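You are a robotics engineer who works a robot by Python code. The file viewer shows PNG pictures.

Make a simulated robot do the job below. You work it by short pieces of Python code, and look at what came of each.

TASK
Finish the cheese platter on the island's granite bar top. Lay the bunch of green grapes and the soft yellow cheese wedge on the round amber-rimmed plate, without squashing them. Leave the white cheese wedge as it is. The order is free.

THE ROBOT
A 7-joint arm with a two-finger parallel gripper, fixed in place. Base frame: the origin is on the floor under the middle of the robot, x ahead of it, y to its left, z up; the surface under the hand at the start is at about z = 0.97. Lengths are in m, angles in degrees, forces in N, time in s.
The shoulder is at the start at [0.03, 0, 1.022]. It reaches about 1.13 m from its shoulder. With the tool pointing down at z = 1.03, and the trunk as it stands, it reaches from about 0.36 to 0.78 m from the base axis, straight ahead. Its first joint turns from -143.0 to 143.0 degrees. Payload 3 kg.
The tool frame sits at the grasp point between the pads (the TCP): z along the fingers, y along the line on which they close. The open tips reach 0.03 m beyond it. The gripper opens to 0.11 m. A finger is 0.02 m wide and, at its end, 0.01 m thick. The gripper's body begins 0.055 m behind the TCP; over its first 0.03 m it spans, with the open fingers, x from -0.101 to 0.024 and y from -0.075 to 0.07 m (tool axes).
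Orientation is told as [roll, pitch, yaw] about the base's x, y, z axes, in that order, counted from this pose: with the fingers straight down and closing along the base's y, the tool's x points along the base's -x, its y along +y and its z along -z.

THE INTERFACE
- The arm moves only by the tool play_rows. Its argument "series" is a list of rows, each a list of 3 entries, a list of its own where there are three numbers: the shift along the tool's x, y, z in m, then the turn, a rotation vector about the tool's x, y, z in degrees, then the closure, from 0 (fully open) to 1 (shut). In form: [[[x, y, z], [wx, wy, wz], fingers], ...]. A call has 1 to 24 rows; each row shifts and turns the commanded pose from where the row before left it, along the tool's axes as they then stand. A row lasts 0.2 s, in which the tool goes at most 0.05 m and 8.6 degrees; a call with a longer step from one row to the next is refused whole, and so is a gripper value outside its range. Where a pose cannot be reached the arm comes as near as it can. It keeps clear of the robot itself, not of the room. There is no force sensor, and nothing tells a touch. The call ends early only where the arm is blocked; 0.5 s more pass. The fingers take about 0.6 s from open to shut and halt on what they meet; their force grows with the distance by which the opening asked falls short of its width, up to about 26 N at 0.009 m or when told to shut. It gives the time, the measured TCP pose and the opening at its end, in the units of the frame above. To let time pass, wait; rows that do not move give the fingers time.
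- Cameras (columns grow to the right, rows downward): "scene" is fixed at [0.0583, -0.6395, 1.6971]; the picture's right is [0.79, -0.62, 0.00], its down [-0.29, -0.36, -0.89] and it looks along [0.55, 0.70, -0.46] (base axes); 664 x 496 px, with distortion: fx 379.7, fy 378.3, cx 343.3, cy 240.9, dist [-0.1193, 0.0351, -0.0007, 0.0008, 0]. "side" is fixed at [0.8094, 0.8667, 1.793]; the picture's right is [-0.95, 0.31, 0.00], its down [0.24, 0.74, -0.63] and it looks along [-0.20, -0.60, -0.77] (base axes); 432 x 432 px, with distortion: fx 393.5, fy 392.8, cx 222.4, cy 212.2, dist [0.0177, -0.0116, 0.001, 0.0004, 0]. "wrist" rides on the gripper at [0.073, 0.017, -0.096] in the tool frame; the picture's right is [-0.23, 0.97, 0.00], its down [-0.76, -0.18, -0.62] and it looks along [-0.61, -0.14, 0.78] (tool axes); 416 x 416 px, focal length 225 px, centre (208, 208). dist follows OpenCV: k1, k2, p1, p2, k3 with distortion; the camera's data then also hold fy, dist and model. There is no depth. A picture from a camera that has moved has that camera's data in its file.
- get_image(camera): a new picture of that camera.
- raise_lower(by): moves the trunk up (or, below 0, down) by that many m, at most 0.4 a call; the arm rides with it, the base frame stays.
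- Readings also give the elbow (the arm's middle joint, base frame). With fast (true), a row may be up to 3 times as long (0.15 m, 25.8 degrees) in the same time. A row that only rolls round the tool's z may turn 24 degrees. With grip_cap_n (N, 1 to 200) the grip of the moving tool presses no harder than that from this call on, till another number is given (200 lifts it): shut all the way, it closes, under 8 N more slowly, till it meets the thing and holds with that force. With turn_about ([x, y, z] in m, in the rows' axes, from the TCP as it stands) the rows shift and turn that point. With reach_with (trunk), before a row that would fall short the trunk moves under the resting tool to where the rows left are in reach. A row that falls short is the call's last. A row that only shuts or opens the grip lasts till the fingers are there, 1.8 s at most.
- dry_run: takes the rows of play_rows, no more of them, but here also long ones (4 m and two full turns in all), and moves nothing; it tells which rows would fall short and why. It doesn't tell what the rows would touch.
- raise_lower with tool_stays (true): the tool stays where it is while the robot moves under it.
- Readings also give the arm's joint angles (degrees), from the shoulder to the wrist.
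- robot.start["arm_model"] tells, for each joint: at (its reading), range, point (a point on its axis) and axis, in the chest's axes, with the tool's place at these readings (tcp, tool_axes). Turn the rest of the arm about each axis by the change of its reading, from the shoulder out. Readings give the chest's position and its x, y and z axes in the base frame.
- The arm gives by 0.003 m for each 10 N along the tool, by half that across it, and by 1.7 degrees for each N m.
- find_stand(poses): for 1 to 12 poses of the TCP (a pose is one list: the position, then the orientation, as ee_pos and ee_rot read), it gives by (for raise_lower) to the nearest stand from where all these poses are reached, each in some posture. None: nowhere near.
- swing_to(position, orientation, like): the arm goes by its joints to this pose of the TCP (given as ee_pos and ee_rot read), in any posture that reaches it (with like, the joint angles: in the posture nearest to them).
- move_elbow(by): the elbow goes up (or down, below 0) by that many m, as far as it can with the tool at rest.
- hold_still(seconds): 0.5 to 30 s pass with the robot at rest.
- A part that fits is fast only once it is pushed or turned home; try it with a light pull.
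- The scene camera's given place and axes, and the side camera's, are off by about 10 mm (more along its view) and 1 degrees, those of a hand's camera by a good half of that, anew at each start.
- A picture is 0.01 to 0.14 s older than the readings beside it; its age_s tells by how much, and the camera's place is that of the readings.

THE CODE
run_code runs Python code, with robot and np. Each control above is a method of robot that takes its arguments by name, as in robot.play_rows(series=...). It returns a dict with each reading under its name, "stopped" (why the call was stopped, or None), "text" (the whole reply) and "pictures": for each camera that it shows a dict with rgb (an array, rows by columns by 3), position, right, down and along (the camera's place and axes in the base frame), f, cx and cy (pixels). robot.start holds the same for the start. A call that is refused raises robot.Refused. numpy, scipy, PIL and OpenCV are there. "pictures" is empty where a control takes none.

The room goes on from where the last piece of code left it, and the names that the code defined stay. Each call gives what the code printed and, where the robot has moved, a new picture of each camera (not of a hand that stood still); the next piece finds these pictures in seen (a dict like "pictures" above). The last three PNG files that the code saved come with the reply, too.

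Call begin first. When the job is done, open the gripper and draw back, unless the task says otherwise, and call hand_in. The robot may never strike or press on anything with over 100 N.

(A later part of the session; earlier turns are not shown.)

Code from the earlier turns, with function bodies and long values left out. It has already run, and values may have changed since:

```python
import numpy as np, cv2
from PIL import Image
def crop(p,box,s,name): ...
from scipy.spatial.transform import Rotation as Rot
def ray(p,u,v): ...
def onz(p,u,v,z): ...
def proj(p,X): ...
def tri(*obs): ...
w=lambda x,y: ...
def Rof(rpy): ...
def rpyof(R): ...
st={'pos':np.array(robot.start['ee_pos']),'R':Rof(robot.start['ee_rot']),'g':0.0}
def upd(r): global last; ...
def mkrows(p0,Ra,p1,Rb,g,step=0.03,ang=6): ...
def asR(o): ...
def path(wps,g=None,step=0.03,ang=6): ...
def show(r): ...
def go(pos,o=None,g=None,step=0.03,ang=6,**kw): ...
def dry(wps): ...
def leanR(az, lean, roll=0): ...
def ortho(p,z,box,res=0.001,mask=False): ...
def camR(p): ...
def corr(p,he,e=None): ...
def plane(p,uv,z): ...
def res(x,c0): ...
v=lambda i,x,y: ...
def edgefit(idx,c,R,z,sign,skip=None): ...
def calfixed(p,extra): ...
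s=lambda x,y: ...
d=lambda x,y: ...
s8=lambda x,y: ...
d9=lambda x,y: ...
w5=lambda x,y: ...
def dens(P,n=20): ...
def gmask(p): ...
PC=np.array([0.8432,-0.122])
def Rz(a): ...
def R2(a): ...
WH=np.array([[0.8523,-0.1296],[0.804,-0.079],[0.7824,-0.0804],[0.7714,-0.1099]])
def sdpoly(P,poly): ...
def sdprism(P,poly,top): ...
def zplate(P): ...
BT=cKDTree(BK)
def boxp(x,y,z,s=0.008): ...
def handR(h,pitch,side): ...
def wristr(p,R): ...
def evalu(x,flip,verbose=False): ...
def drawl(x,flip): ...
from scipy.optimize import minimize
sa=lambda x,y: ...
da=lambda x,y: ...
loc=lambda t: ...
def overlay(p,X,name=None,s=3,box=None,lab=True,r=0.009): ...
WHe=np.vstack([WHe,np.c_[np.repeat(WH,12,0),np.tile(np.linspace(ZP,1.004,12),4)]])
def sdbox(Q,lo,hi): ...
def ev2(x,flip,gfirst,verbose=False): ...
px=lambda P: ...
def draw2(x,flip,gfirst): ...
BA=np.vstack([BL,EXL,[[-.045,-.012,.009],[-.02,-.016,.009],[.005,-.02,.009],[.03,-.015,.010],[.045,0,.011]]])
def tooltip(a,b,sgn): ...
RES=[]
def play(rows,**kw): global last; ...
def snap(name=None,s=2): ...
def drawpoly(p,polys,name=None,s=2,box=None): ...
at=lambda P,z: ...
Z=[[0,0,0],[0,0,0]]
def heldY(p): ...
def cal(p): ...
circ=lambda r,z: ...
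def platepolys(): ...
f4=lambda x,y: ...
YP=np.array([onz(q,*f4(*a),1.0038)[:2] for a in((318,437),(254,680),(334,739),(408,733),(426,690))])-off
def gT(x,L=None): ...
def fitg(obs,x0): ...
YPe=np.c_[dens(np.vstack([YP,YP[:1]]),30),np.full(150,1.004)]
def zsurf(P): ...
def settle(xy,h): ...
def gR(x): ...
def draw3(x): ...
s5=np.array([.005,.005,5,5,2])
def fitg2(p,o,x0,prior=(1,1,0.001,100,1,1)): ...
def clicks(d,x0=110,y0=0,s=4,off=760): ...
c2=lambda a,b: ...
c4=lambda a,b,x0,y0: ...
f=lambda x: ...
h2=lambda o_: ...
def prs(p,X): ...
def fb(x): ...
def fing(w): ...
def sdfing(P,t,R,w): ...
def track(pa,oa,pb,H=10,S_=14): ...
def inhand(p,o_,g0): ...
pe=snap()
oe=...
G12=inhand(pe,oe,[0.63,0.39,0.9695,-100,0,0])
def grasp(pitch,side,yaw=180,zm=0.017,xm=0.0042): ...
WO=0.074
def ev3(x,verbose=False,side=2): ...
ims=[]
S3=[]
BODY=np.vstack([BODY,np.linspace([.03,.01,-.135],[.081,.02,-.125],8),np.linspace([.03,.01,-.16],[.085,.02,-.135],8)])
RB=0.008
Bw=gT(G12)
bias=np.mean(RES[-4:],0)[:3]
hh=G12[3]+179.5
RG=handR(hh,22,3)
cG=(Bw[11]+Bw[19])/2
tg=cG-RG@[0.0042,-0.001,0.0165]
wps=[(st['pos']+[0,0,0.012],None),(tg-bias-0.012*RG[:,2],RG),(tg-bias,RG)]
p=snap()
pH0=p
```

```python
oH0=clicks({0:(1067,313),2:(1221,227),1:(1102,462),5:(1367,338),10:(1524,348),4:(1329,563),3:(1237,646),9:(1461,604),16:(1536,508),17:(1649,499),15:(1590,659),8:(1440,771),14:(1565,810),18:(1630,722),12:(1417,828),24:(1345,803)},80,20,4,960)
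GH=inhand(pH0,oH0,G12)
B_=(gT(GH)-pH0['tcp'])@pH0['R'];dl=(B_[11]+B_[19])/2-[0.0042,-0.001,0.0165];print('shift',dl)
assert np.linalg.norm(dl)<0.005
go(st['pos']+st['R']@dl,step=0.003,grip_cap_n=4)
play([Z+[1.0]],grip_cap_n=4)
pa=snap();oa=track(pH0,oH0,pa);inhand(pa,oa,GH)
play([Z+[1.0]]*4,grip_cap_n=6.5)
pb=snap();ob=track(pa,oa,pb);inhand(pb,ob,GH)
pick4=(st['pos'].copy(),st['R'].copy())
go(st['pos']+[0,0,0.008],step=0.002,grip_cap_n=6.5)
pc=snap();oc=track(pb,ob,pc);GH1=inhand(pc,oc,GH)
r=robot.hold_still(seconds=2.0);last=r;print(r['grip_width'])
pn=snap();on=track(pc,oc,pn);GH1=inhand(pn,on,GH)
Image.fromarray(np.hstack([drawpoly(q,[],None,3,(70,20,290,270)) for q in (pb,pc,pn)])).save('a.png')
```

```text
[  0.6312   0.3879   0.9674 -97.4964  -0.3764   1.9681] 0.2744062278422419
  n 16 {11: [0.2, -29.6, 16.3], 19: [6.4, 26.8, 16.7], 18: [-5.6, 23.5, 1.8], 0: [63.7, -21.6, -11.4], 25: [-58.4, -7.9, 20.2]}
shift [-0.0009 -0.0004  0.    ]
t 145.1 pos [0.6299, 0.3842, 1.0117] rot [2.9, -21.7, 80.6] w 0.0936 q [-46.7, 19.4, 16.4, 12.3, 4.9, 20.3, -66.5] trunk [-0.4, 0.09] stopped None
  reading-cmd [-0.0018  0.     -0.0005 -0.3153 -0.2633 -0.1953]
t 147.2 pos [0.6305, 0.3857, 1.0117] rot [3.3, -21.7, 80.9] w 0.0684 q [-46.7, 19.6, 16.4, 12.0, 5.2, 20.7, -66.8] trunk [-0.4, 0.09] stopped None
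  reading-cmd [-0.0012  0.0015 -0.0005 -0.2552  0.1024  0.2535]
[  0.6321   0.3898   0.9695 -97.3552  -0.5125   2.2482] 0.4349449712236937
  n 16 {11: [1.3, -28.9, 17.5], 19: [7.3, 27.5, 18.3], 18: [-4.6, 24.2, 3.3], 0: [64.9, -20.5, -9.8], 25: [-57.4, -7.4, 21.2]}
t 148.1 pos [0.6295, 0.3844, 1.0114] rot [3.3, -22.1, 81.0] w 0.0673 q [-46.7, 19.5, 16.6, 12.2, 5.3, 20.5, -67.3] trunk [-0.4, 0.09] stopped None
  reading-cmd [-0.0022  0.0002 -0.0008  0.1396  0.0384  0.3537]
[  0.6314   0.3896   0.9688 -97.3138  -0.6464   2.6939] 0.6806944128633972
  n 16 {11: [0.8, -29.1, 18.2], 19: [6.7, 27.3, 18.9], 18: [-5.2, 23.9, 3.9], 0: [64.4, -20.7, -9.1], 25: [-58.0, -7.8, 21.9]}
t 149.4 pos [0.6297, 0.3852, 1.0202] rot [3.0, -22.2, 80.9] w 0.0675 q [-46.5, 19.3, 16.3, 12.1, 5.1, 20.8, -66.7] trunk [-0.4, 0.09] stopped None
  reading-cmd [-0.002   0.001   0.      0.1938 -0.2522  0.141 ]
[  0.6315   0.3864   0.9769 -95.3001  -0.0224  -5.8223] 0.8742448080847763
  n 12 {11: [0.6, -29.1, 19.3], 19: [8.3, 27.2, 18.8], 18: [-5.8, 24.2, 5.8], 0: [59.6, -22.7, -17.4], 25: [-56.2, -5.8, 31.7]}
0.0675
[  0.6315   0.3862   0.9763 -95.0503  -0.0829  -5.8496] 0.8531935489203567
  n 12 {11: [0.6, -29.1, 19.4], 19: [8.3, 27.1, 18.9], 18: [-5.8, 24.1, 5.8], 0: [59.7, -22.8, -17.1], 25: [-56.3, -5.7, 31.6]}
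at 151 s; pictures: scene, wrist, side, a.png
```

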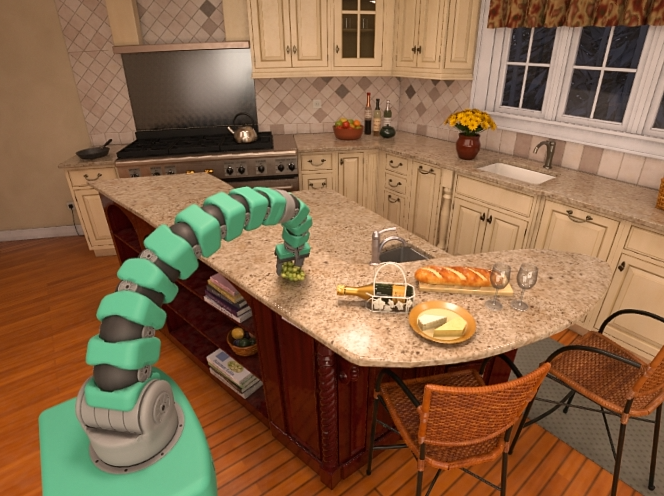

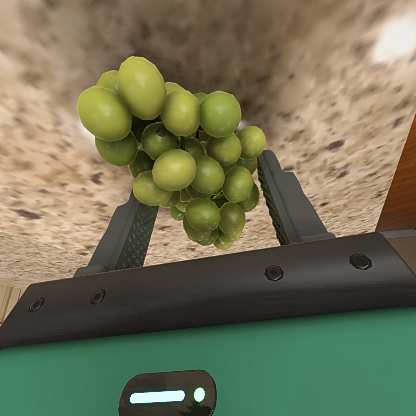

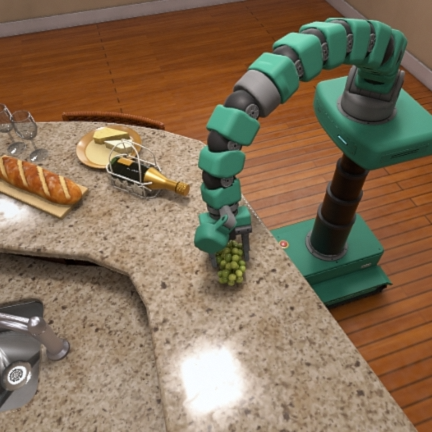

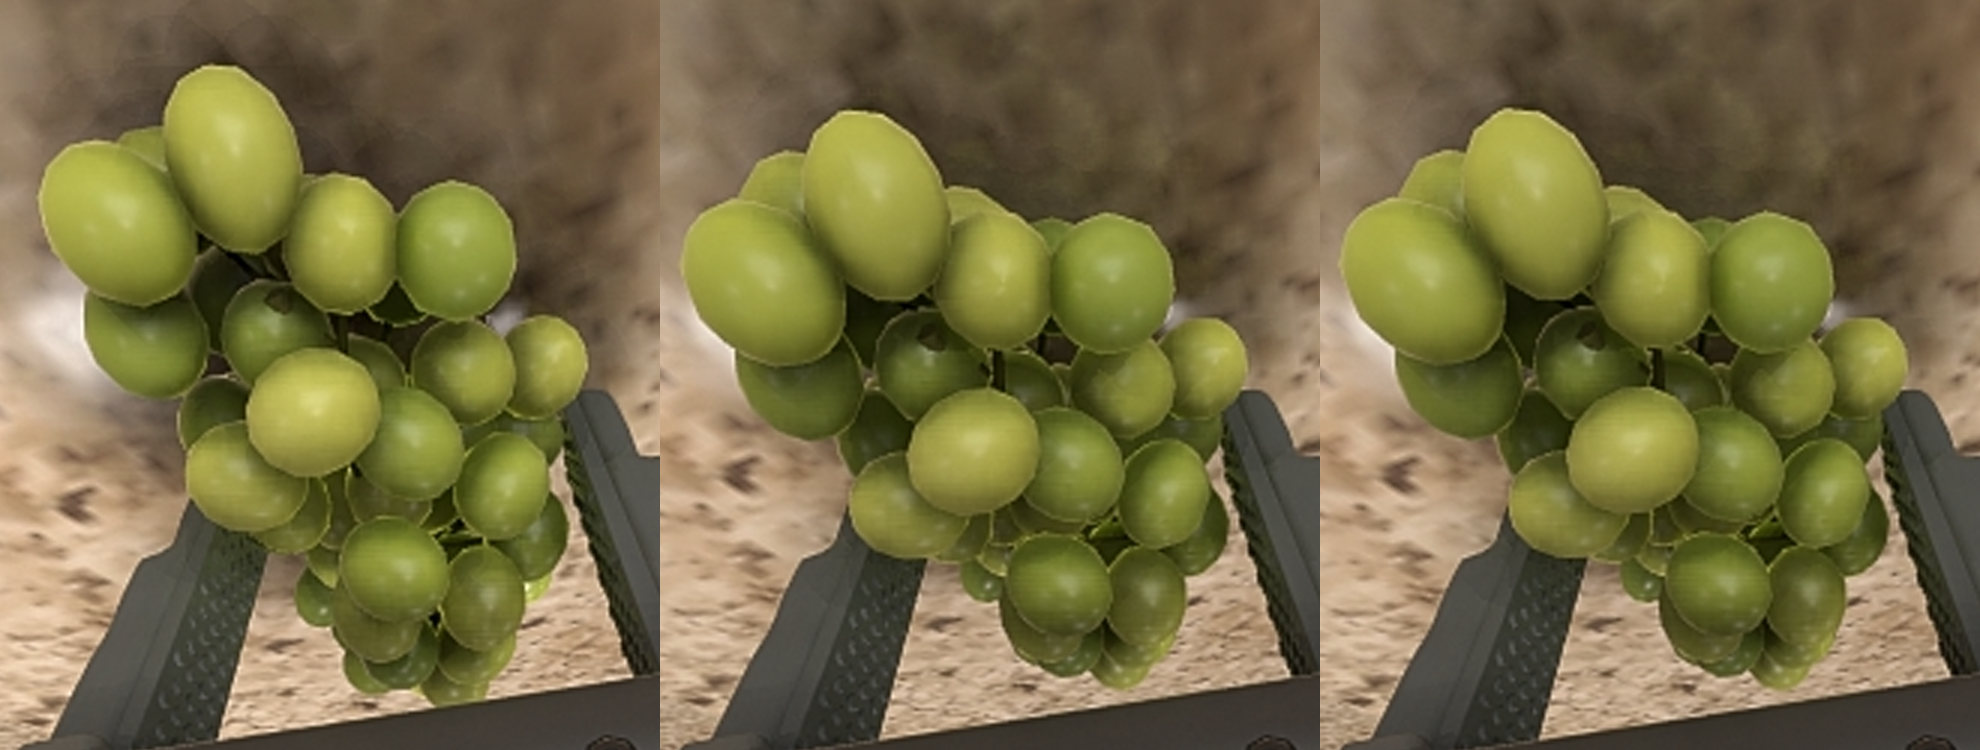

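```python
pp,op=pn,on;ims=[]
for i in range(2):
    go(st['pos']+[0,0,0.005],step=0.002,grip_cap_n=6.5)
    pn=snap();on=track(pp,op,pn);GH1=inhand(pn,on,GH1);pp,op=pn,on
    print('bottom',(gT(GH1)[[36,40,41,32,43,39],2]-0.9695-0.009).round(4));ims.append(drawpoly(pn,[],None,4,(60,30,290,270)))
Image.fromarray(np.hstack(ims)).save('a.png')
crop(robot.get_image(camera='scene')['pictures']['scene'],(255,235,335,295),12,'b.png')
```

```text
t 152.2 pos [0.6288, 0.3843, 1.0246] rot [3.0, -22.0, 81.1] w 0.0675 q [-46.4, 19.2, 16.2, 12.2, 5.0, 20.8, -66.5] trunk [-0.4, 0.09] stopped None
  reading-cmd [-0.0029  0.0001 -0.0006 -0.0032 -0.2203  0.3413]
[  0.6304   0.3841   0.9808 -94.1521  -0.3174  -9.5573] 0.9770480637498048
  n 12 {11: [0.4, -29.0, 20.3], 19: [8.7, 27.1, 19.0], 18: [-6.3, 24.2, 6.9], 0: [57.1, -23.6, -20.0], 25: [-55.3, -5.0, 36.1]}
bottom [0.0031 0.0038 0.0079 0.0138 0.0172 0.0217]
t 153.2 pos [0.6303, 0.3861, 1.0295] rot [3.0, -22.0, 81.1] w 0.0668 q [-46.3, 19.1, 16.1, 12.0, 4.9, 21.1, -66.1] trunk [-0.4, 0.09] stopped None
  reading-cmd [-0.0014  0.0019 -0.0007 -0.0032 -0.2203  0.3413]
[  0.6322   0.3806   0.9862 -93.5756   0.0692 -16.776 ] 1.1846077504874288
  n 11 {11: [2.3, -29.6, 19.7], 19: [11.0, 26.5, 18.0], 18: [-5.3, 23.9, 7.9], 0: [53.6, -24.2, -27.3], 25: [-50.7, -5.2, 42.6]}
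bottom [0.0026 0.0033 0.0105 0.0211 0.0259 0.0325]
at 153 s; pictures: scene, wrist, side, a.png, b.png
```

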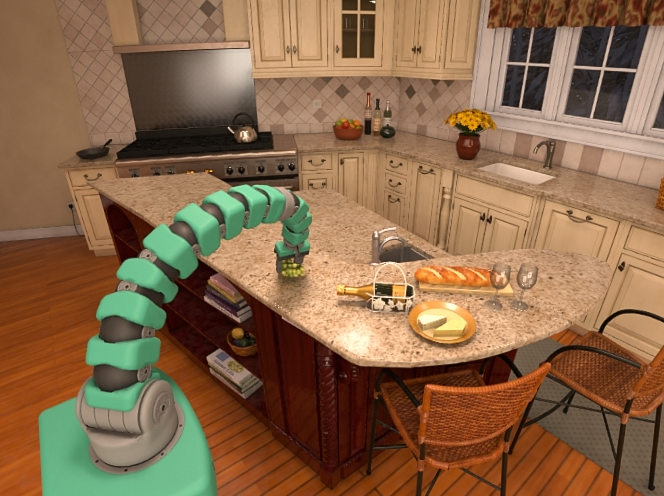

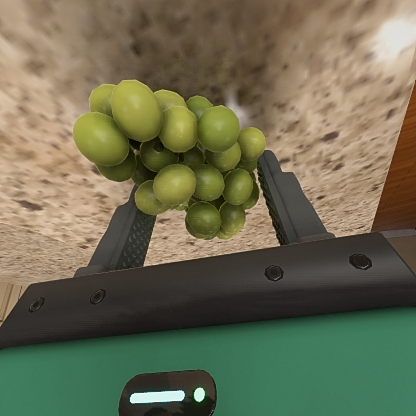

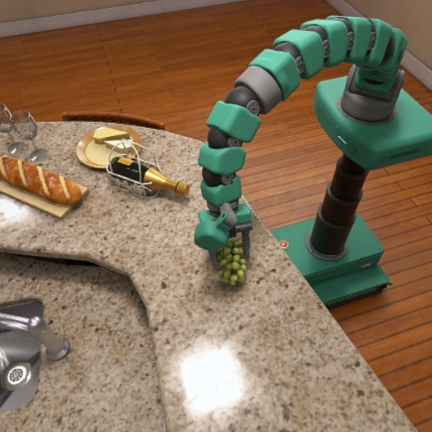

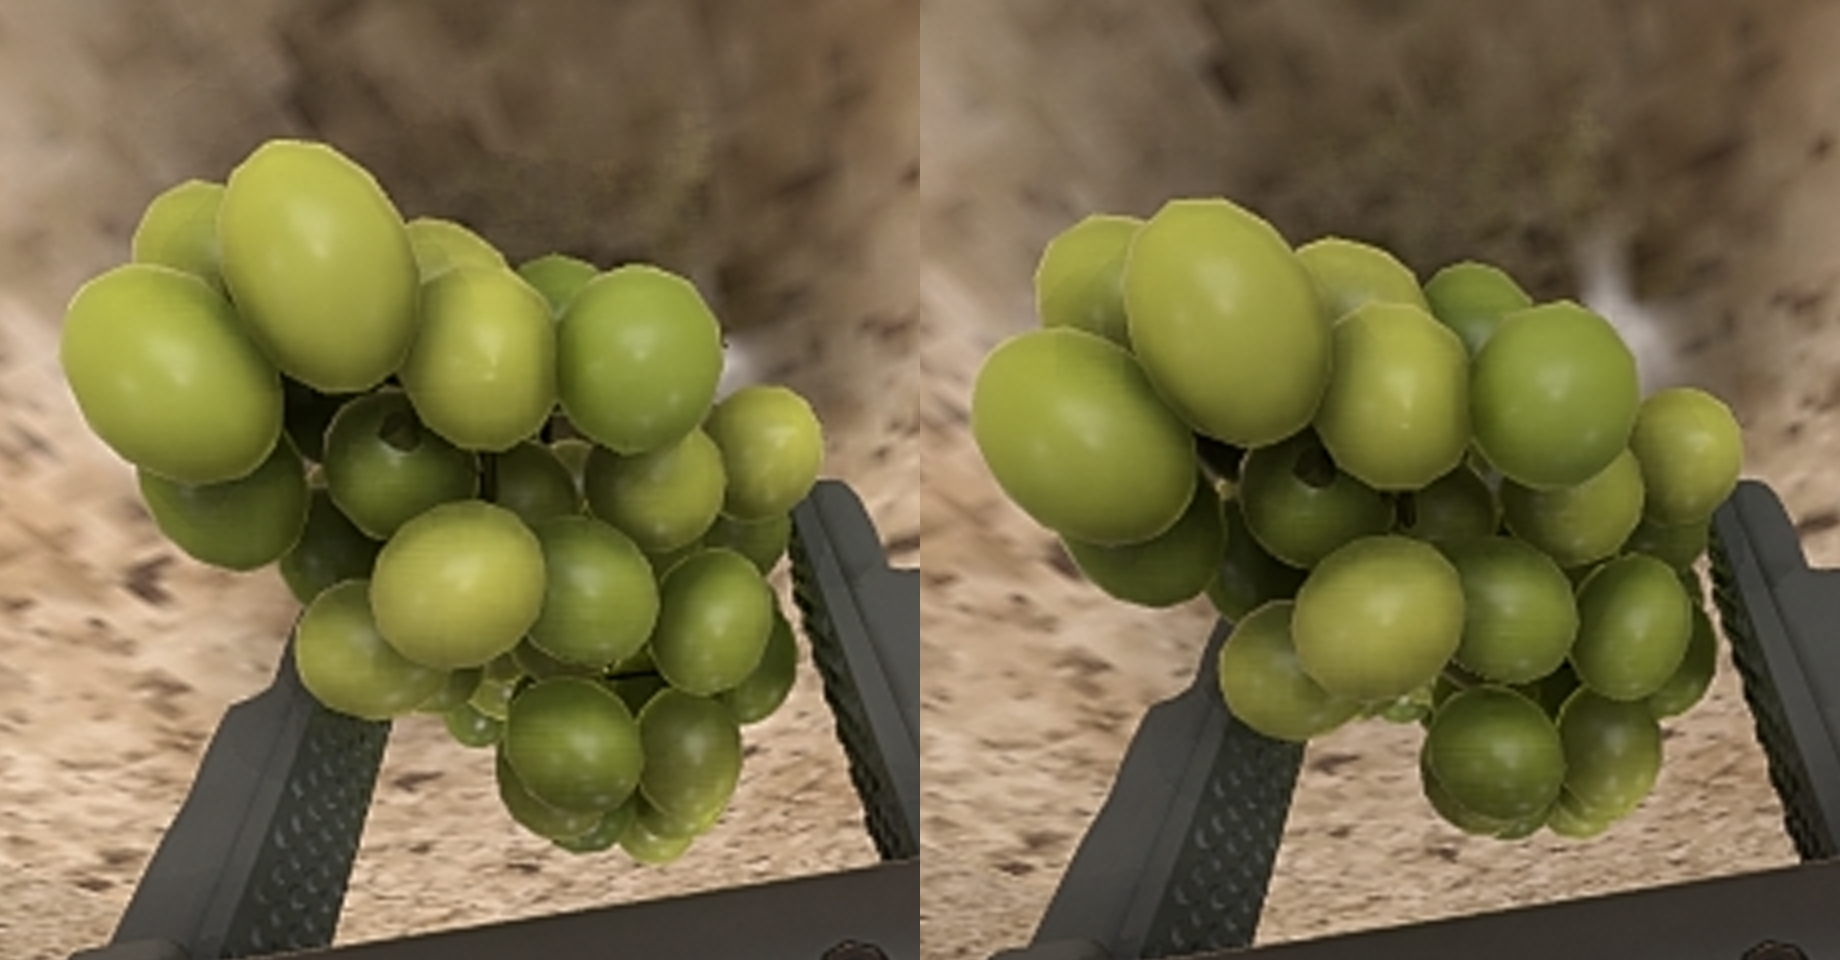

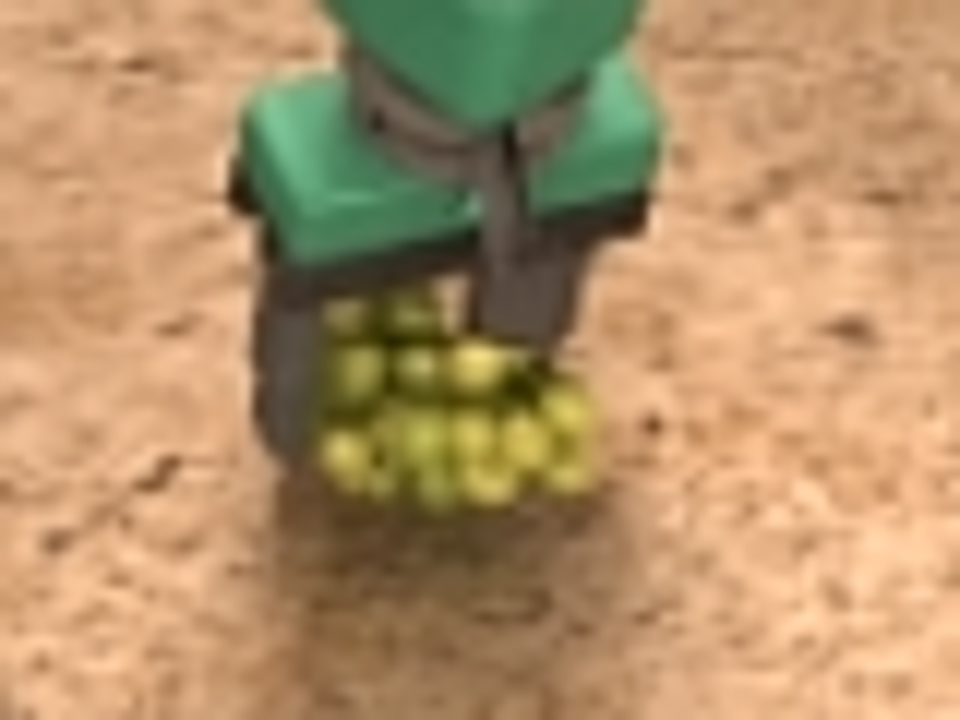

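```python
go(pick4[0]+[0,0,0.001],step=0.0025,grip_cap_n=6.5)
play([Z+[0.32]],grip_cap_n=6.5);play([Z+[0.15]],grip_cap_n=6.5)
p=snap();pH1=p;oH1=track(pH0,oH0,p,S_=20);GH=inhand(p,oH1,GH)
Image.fromarray(np.hstack([overlay(cal(p),gT(GH)[:32],None,s=4,box=(60,20,300,280),r=.008),drawpoly(p,[],None,4,(60,20,300,280))])).save('a.png')
```

```text
t 154.9 pos [0.6302, 0.3847, 1.0149] rot [2.8, -22.0, 81.1] w 0.0668 q [-46.3, 19.4, 16.3, 12.3, 5.4, 20.5, -67.1] trunk [-0.4, 0.09] stopped None
  reading-cmd [-0.0015  0.0005  0.0017 -0.0326 -0.4034  0.2665]
t 155.6 pos [0.6311, 0.3842, 1.0123] rot [3.2, -21.7, 80.9] w 0.0746 q [-46.3, 19.6, 16.2, 12.1, 5.4, 20.7, -66.8] trunk [-0.4, 0.09] stopped None
  reading-cmd [-0.0006  0.     -0.0009 -0.27    0.0108  0.2163]
t 156.1 pos [0.6319, 0.3842, 1.0125] rot [3.3, -21.7, 80.9] w 0.0939 q [-46.3, 19.6, 16.2, 12.0, 5.5, 20.8, -66.8] trunk [-0.4, 0.09] stopped None
  reading-cmd [ 0.0002  0.     -0.0007 -0.2552  0.1024  0.2535]
[  0.6314   0.3878   0.9689 -94.5576  -0.2589   1.702 ] 0.33269357298897173
  n 16 {11: [1.2, -26.7, 19.0], 19: [9.7, 29.4, 19.0], 18: [-2.5, 26.4, 4.2], 0: [64.8, -21.7, -9.1], 25: [-56.5, -2.5, 23.2]}
at 156 s; pictures: scene, wrist, side, a.png
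```

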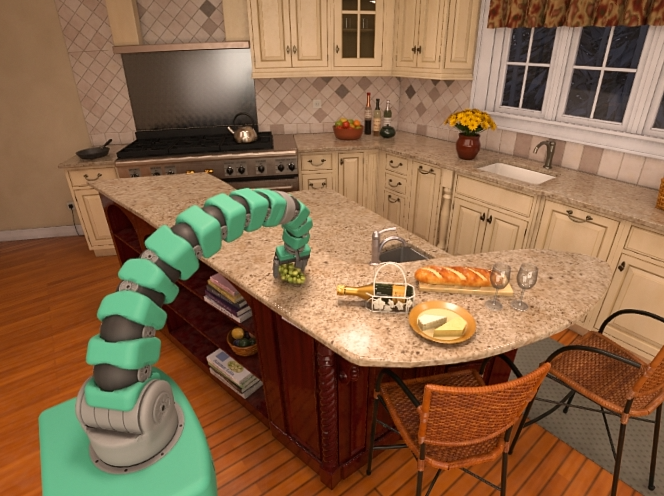

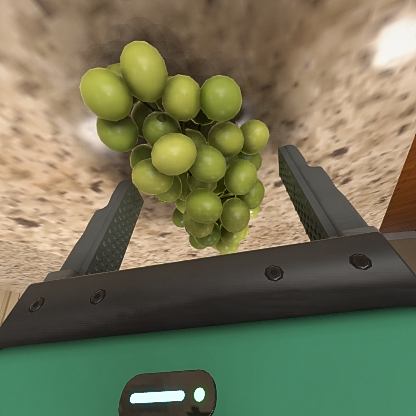

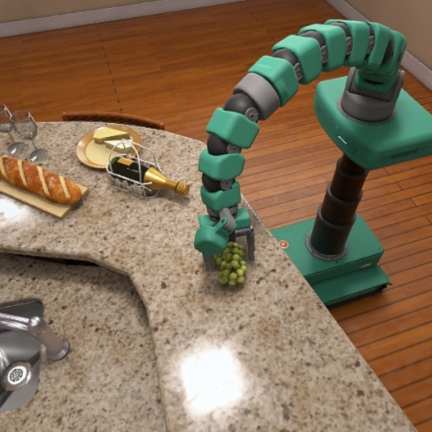

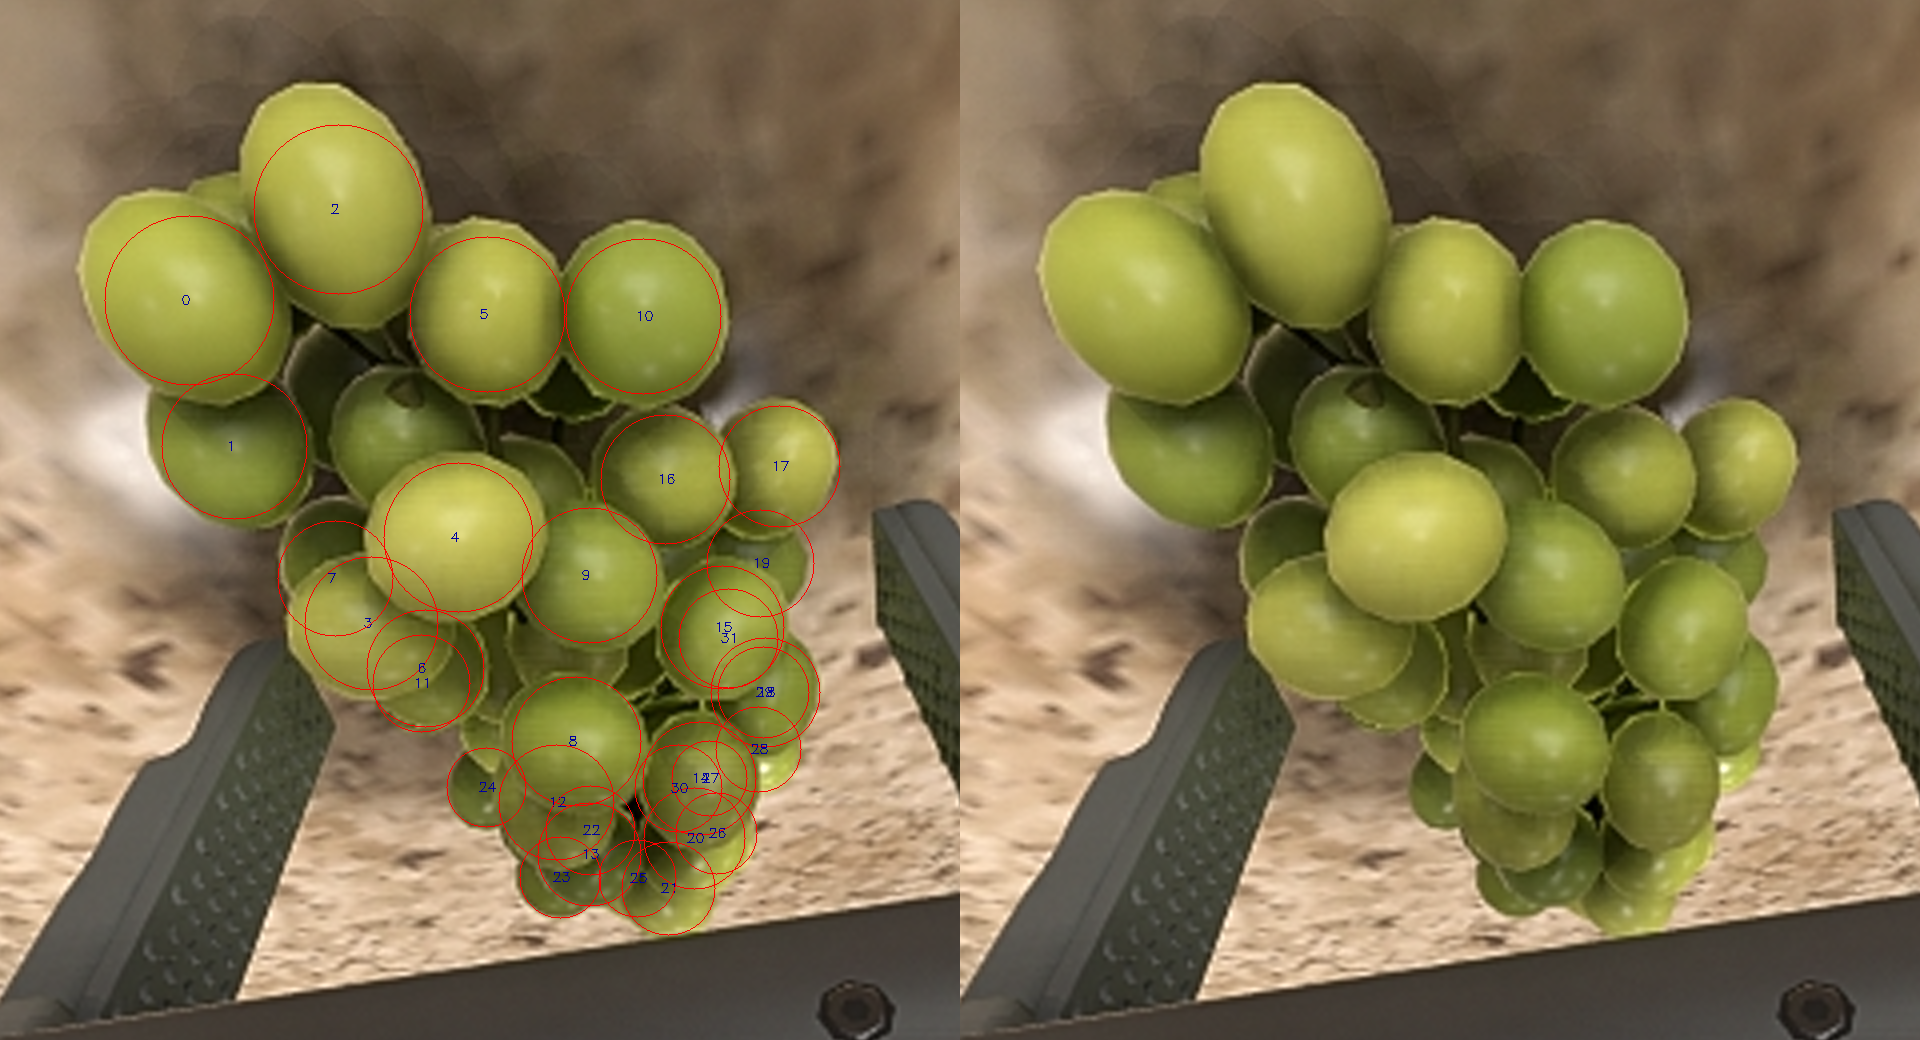

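```python
def regrasp(p,g,yaw,pitch,side,xm,ym,zm):
    Bw=gT(g);bias=p['tcp']-p['cmd'][0]
    R=handR(g[3]+yaw,pitch,side);t=(Bw[11]+Bw[19])/2-R@[xm,ym,zm]
    print('lowest',((fing(.0937)@R.T+t)[:,2].min()-g[2]).round(4),'clear',(sdfing(Bw,t,R,.0937).min()-RB).round(4),{k:(((Bw-t)@R)[k]*1000).round(1).tolist() for k in(11,19,17,18,31,29,33,24)})
    go(t-bias,R,step=0.003,ang=2,grip_cap_n=4)
regrasp(pH1,GH,181,20,5,0.0095,0,0.0165)
p0=snap();o0=track(pH1,oH1,p0,S_=24);GH=inhand(p0,o0,GH)
def closetest(p0,o0,F=6.5):
    global pa,pb,pc,oa,ob,oc,pick4,GH1
    play([Z+[1.0]],grip_cap_n=4)
    pa=snap();oa=track(p0,o0,pa);inhand(pa,oa,GH)
    play([Z+[1.0]]*4,grip_cap_n=F)
    pb=snap();ob=track(pa,oa,pb);inhand(pb,ob,GH)
    pick4=(st['pos'].copy(),st['R'].copy())
    go(st['pos']+[0,0,0.008],step=0.002,grip_cap_n=F)
    global last;last=robot.hold_still(seconds=1.0);print(last['grip_width'])
    pc=snap();oc=track(pb,ob,pc);GH1=inhand(pc,oc,GH)
    Image.fromarray(np.hstack([drawpoly(q,[],None,3,(70,10,290,270)) for q in (p0,pb,pc)])).save('a.png')
closetest(p0,o0)
```

```text
lowest 0.0083 clear 0.0107 {11: [6.9, -28.2, 14.8], 19: [12.1, 28.2, 18.2], 17: [28.4, 33.0, 13.8], 18: [0.6, 25.4, 2.8], 31: [-1.1, 20.8, 20.3], 29: [-15.8, 24.3, 23.4], 33: [-5.4, -17.2, 17.9], 24: [-27.8, -32.0, 26.1]}
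t 157.1 pos [0.6301, 0.3906, 1.0121] rot [5.3, -19.8, 84.7] w 0.0939 q [-46.6, 20.9, 15.4, 9.9, 7.0, 23.7, -69.4] trunk [-0.4, 0.09] stopped None
  reading-cmd [-0.0013  0.001  -0.0002 -0.1218 -0.0067  0.068 ]
[  0.6295   0.3872   0.9685 -94.6451  -0.8868   0.9743] 0.779647518318291
  n 14 {11: [8.6, -28.4, 15.4], 19: [13.4, 28.1, 18.3], 18: [1.8, 25.1, 3.1], 0: [72.3, -17.8, -10.8], 25: [-50.6, -8.2, 19.2]}
t 159.2 pos [0.6295, 0.3893, 1.0122] rot [5.0, -20.0, 84.9] w 0.0675 q [-46.6, 20.8, 15.4, 10.1, 6.9, 23.5, -69.5] trunk [-0.4, 0.09] stopped None
  reading-cmd [-0.0019 -0.0003 -0.0001  0.0516 -0.3059  0.1656]
[  0.629    0.3859   0.9679 -94.7236  -0.5718   1.0583] 0.8367666508986937
  n 14 {11: [8.9, -28.2, 16.0], 19: [13.6, 28.2, 19.0], 18: [1.9, 25.2, 3.7], 0: [72.6, -17.4, -10.3], 25: [-50.4, -8.2, 19.9]}
t 160.1 pos [0.6296, 0.3892, 1.0121] rot [5.0, -19.8, 84.9] w 0.0662 q [-46.6, 20.9, 15.4, 10.0, 7.1, 23.7, -69.6] trunk [-0.4, 0.09] stopped None
  reading-cmd [-0.0018 -0.0004 -0.0002 -0.1476 -0.2879  0.1661]
[  0.6299   0.3862   0.9675 -95.3398   0.07     1.1464] 0.9759371847082409
  n 14 {11: [8.7, -28.7, 16.1], 19: [13.1, 27.7, 19.9], 18: [1.5, 24.8, 4.6], 0: [72.5, -17.2, -9.7], 25: [-50.6, -9.1, 20.0]}
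t 161.4 pos [0.6302, 0.3897, 1.0193] rot [4.9, -19.8, 84.9] w 0.0662 q [-46.4, 20.7, 15.2, 9.9, 6.8, 23.9, -69.2] trunk [-0.4, 0.09] stopped None
  reading-cmd [-0.0012  0.0001 -0.001  -0.1561 -0.3815  0.1321]
0.0662
[  0.6304   0.3869   0.9741 -95.376   -0.1254   1.1463] 1.0045490324372446
  n 14 {11: [8.7, -28.7, 16.3], 19: [13.2, 27.7, 19.9], 18: [1.5, 24.8, 4.6], 0: [72.5, -17.3, -9.7], 25: [-50.6, -9.0, 20.2]}
at 162 s; pictures: scene, wrist, side, a.png
```

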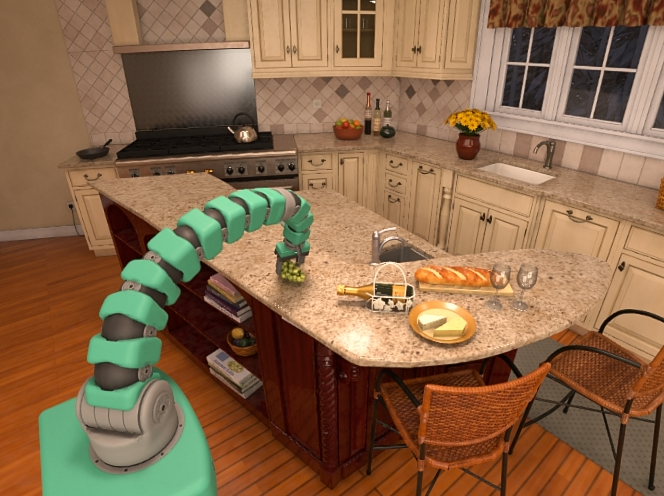

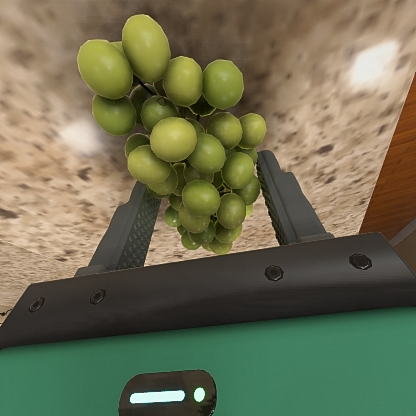

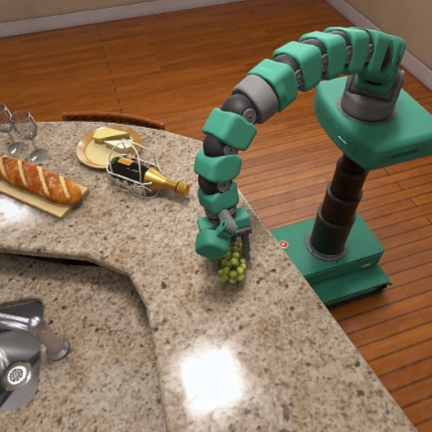

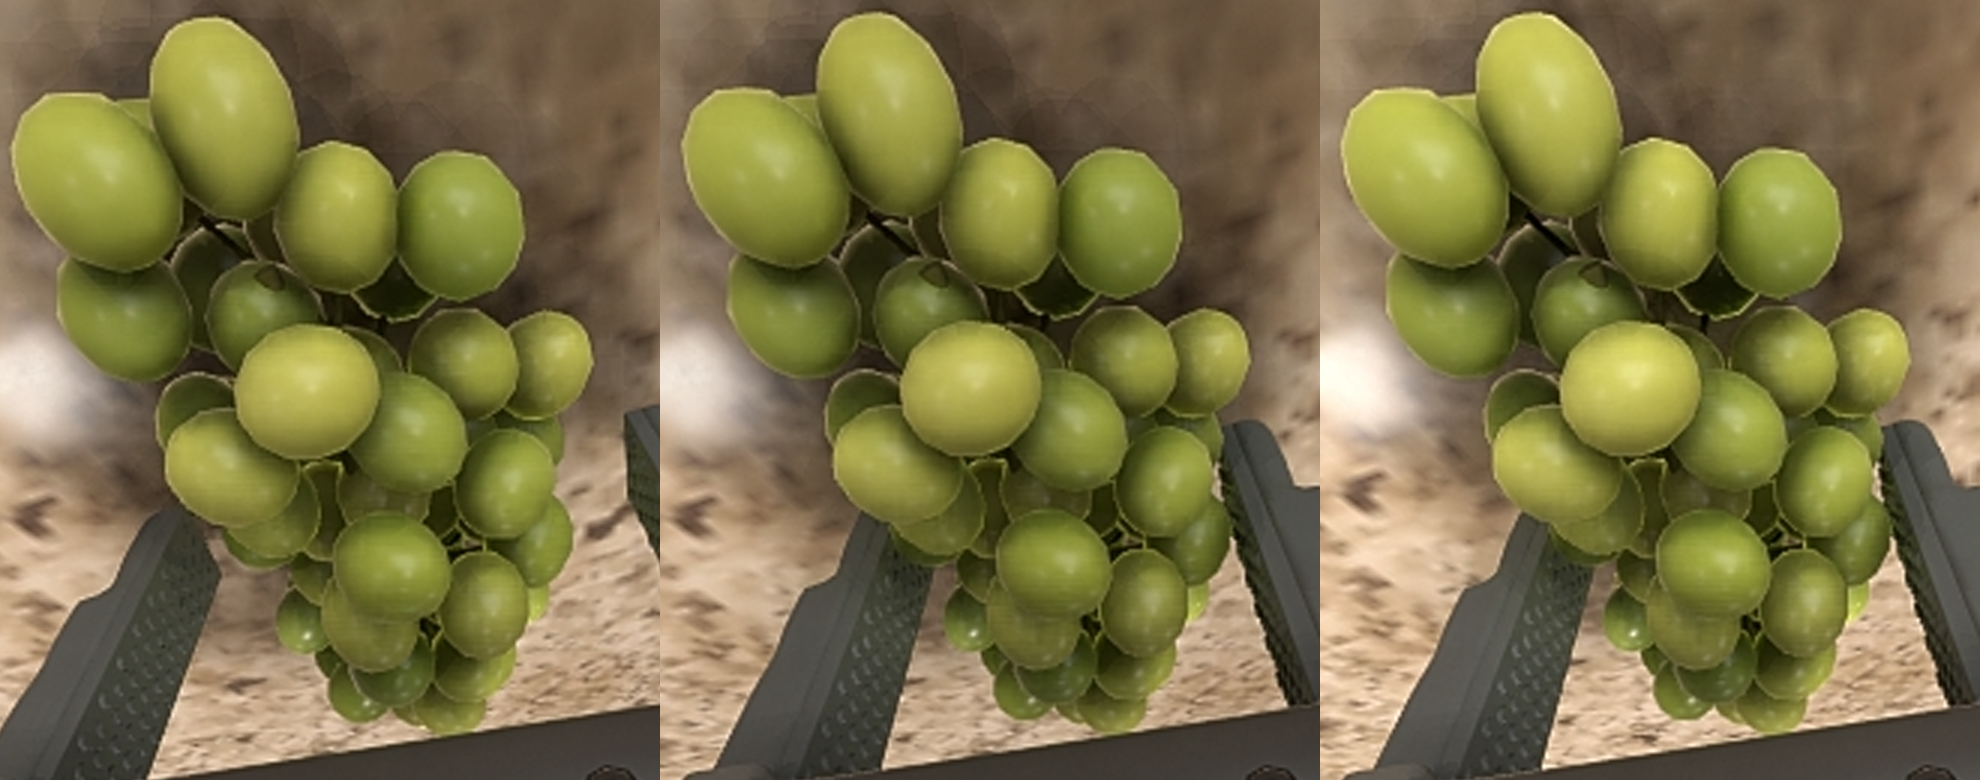

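```python
oc=clicks({0:(1425,178),2:(1547,114),1:(1452,310),5:(1658,214),10:(1779,223),4:(1630,389),3:(1557,465),9:(1727,429),16:(1784,361),17:(1869,362),15:(1826,482),8:(1713,563),14:(1804,601),18:(1850,538),12:(1693,620),24:(1632,618)},70,10,3,1320)
GH1=inhand(pc,oc,GH1);pRef,oRef=pc,oc
# hand in the bunch's frame, taking the bunch as level when it lay on the bar
Rb=gR(GH1);tH=Rb.T@(pc['tcp']-GH1[:3]);RH=Rb.T@pc['R'];print(tH,rpyof(Rz(180)@RH))
BT_=(gT(GH1)-pc['tcp'])@pc['R']
grasp=lambda *a,**k:(tH,RH)
RB=0.0085;WO=0.073
for x in ([0.029,0.0475,-27,0,0],[0.030,0.049,-27,0,0],[0.030,0.049,-27,0,2],[0.031,0.049,-28,0,0],[0.029,0.051,-25,0,0],[0.027,0.052,-23,0,0],[0.031,0.046,-28,0,-2]): ev3(np.array(x),True)
```

```text
[  0.6302   0.3879   0.9754 -94.4971  -0.6937   2.3363] 0.5371637566133589
  n 16 {11: [7.5, -28.6, 15.7], 19: [12.6, 27.8, 18.6], 18: [1.2, 24.9, 3.1], 0: [71.9, -18.4, -9.1], 25: [-51.6, -8.1, 18.2]}
[-0.0037 -0.0006  0.0434] [  4.3381 -17.5722  -0.5723]
[  0.029    0.0475 -27.       0.       0.    ] [  0.8722  -0.0745   0.9798 153.      -1.9231   3.6184] {'gw': 0.0029, 'gy': 0.0302, 'grim': 0.004, 'fgw': 0.003, 'fgy': 0.0232, 'fgp': 0.0077, 'bg': 0.0026, 'rg': 0.0043} [ 0.8726 -0.0757  1.0234] [  6.4349 -21.1603 -28.2073]
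[  0.03    0.049 -27.      0.      0.   ] [  0.8732  -0.073    0.9803 153.      -2.8239   3.663 ] {'gw': 0.0043, 'gy': 0.0317, 'grim': 0.0028, 'fgw': 0.0036, 'fgy': 0.024, 'fgp': 0.0087, 'bg': 0.0026, 'rg': 0.0048} [ 0.8733 -0.0748  1.0238] [  7.3998 -21.1838 -28.4986]
[  0.03    0.049 -27.      0.      2.   ] [  0.8732  -0.073    0.9812 153.      -4.8239   3.663 ] {'gw': 0.0034, 'gy': 0.0309, 'grim': 0.0034, 'fgw': 0.0025, 'fgy': 0.0227, 'fgp': 0.0105, 'bg': 0.0033, 'rg': 0.0065} [ 0.8726 -0.0761  1.0247] [  9.5388 -21.1204 -29.1427]
[  0.031   0.049 -28.      0.      0.   ] [  0.8742  -0.073    0.9804 152.      -3.0848   3.6347] {'gw': 0.0056, 'gy': 0.0315, 'grim': 0.0026, 'fgw': 0.0039, 'fgy': 0.024, 'fgp': 0.009, 'bg': 0.0023, 'rg': 0.0044} [ 0.8742 -0.0749  1.0239] [  7.6781 -21.1485 -29.5824]
[  0.029   0.051 -25.      0.      0.   ] [  0.8722  -0.071    0.9806 155.      -3.4219   3.7266] {'gw': 0.0032, 'gy': 0.0339, 'grim': 0.002, 'fgw': 0.0043, 'fgy': 0.0252, 'fgp': 0.0094, 'bg': 0.0035, 'rg': 0.006} [ 0.8721 -0.0732  1.0241] [  8.0415 -21.2307 -26.6922]
[  0.027   0.052 -23.      0.      0.   ] [  0.8702  -0.07     0.9806 157.      -3.4698   3.6561] {'gw': 0.0011, 'gy': 0.035, 'grim': 0.0022, 'fgw': 0.0041, 'fgy': 0.0258, 'fgp': 0.0095, 'bg': 0.0044, 'rg': 0.0069} [ 0.8702 -0.0722  1.0241] [  8.0905 -21.1589 -24.7068]
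[  0.031   0.046 -28.      0.     -2.   ] [  0.8742  -0.076    0.9804 152.       0.3919   4.1074] {'gw': 0.0052, 'gy': 0.0305, 'grim': 0.0027, 'fgw': 0.0058, 'fgy': 0.0248, 'fgp': 0.0064, 'bg': 0.0016, 'rg': 0.002} [ 0.8751 -0.0755  1.024 ] [  3.9616 -21.6829 -28.4598]
at 162 s; pictures: none, as the robot has not moved
```

```python
gD=np.array([*(PC+[0.0295,0.0495]),0,154.5,-4.7,5.5]);B_=BA@gR(gD).T+[*gD[:2],0]
gD[2]=0.9808
tD=gR(gD)@tH+gD[:3];RD=gR(gD)@RH;print(tD,rpyof(RD))
def margins(t,R,w=0.066):
    Bw=BT_@R.T+t;Fg=fing(w)@R.T+t
    return dict(basket=BT.query(np.vstack([BODY@R.T+t,Fg]))[0].min(),bunch_basket=BT.query(Bw)[0].min()-RB,gw=sdprism(Bw,WH,1.004).min()-RB,fgw=sdfing(WHe,t,R,w).min(),fplate=(Fg[:,2]-zplate(Fg)).min(),wr=wristr(t,R))
pm=lambda m:print({k:round(float(v_),4) for k,v_ in m.items()})
pm(margins(tD,RD,0.073))
hD=rpyof(RD)[2]
Rt=lambda h:Rz(h-hD)@RD
wpsC=[([0.63,0.385,1.04],Rt(80)),([0.63,0.37,1.06],Rt(20)),([0.62,0.30,1.115],Rt(-5)),([0.615,0.10,1.12],Rt(-15)),([0.65,-0.05,1.12],Rt(-20)),([0.76,-0.11,1.11],RD),([0.845,-0.095,1.09],RD),(tD+[-0.004,-0.002,0.045],RD),(tD+[0,0,0.02],RD),(tD,RD)]
dry(wpsC)
pp_,RR=st['pos'],st['R']
for q_,R_ in wpsC:
    ms=[margins(pp_+(np.array(q_)-pp_)*a,RR@Rot.from_rotvec(a*Rot.from_matrix(RR.T@R_).as_rotvec()).as_matrix()) for a in np.linspace(0,1,8)]
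    pm({k:(min if k!='wr' else max)(m[k] for m in ms) for k in ms[0]});pp_,RR=np.array(q_),R_
play(path(wpsC[:2],step=0.005,ang=3),grip_cap_n=6.5)
pn=snap();Image.fromarray(np.hstack([drawpoly(q,[],None,4,(70,10,290,270)) for q in (pRef,pn)])).save('a.png')
```

```text
[ 0.871  -0.0749  1.0243] [  9.4795 -22.9606 -27.6304]
{'basket': 0.0203, 'bunch_basket': 0.0189, 'gw': 0.0021, 'fgw': 0.0024, 'fplate': 0.0103, 'wr': 0.7439}
every row is in reach
{'basket': 0.0991, 'bunch_basket': 0.1347, 'gw': 0.412, 'fgw': 0.4457, 'fplate': 0.0146, 'wr': 0.688}
{'basket': 0.1002, 'bunch_basket': 0.1336, 'gw': 0.412, 'fgw': 0.4256, 'fplate': 0.0319, 'wr': 0.6859}
{'basket': 0.0938, 'bunch_basket': 0.0929, 'gw': 0.3706, 'fgw': 0.3782, 'fplate': 0.0519, 'wr': 0.6068}
{'basket': 0.0457, 'bunch_basket': 0.0272, 'gw': 0.2014, 'fgw': 0.2258, 'fplate': 0.1069, 'wr': 0.5628}
{'basket': 0.0644, 'bunch_basket': 0.0455, 'gw': 0.1121, 'fgw': 0.1443, 'fplate': 0.1119, 'wr': 0.5227}
{'basket': 0.0658, 'bunch_basket': 0.0704, 'gw': 0.0655, 'fgw': 0.0794, 'fplate': 0.0836, 'wr': 0.6381}
{'basket': 0.0541, 'bunch_basket': 0.0363, 'gw': 0.0391, 'fgw': 0.0507, 'fplate': 0.0765, 'wr': 0.7202}
{'basket': 0.0433, 'bunch_basket': 0.0167, 'gw': 0.0232, 'fgw': 0.0322, 'fplate': 0.0558, 'wr': 0.7401}
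{'basket': 0.0266, 'bunch_basket': 0.0045, 'gw': 0.0111, 'fgw': 0.0176, 'fplate': 0.0308, 'wr': 0.7439}
{'basket': 0.0203, 'bunch_basket': 0.005, 'gw': 0.0021, 'fgw': 0.0056, 'fplate': 0.0108, 'wr': 0.7439}
t 168.2 pos [0.6288, 0.37, 1.0592] rot [9.3, -22.8, 20.1] w 0.0662 q [-33.3, 15.0, 3.3, 19.1, 2.8, 11.5, 3.6] trunk [-0.4, 0.09] stopped None
  reading-cmd [-0.0012 -0.     -0.0008 -0.2105  0.0942  0.0302]
at 168 s; pictures: scene, wrist, side, a.png
```

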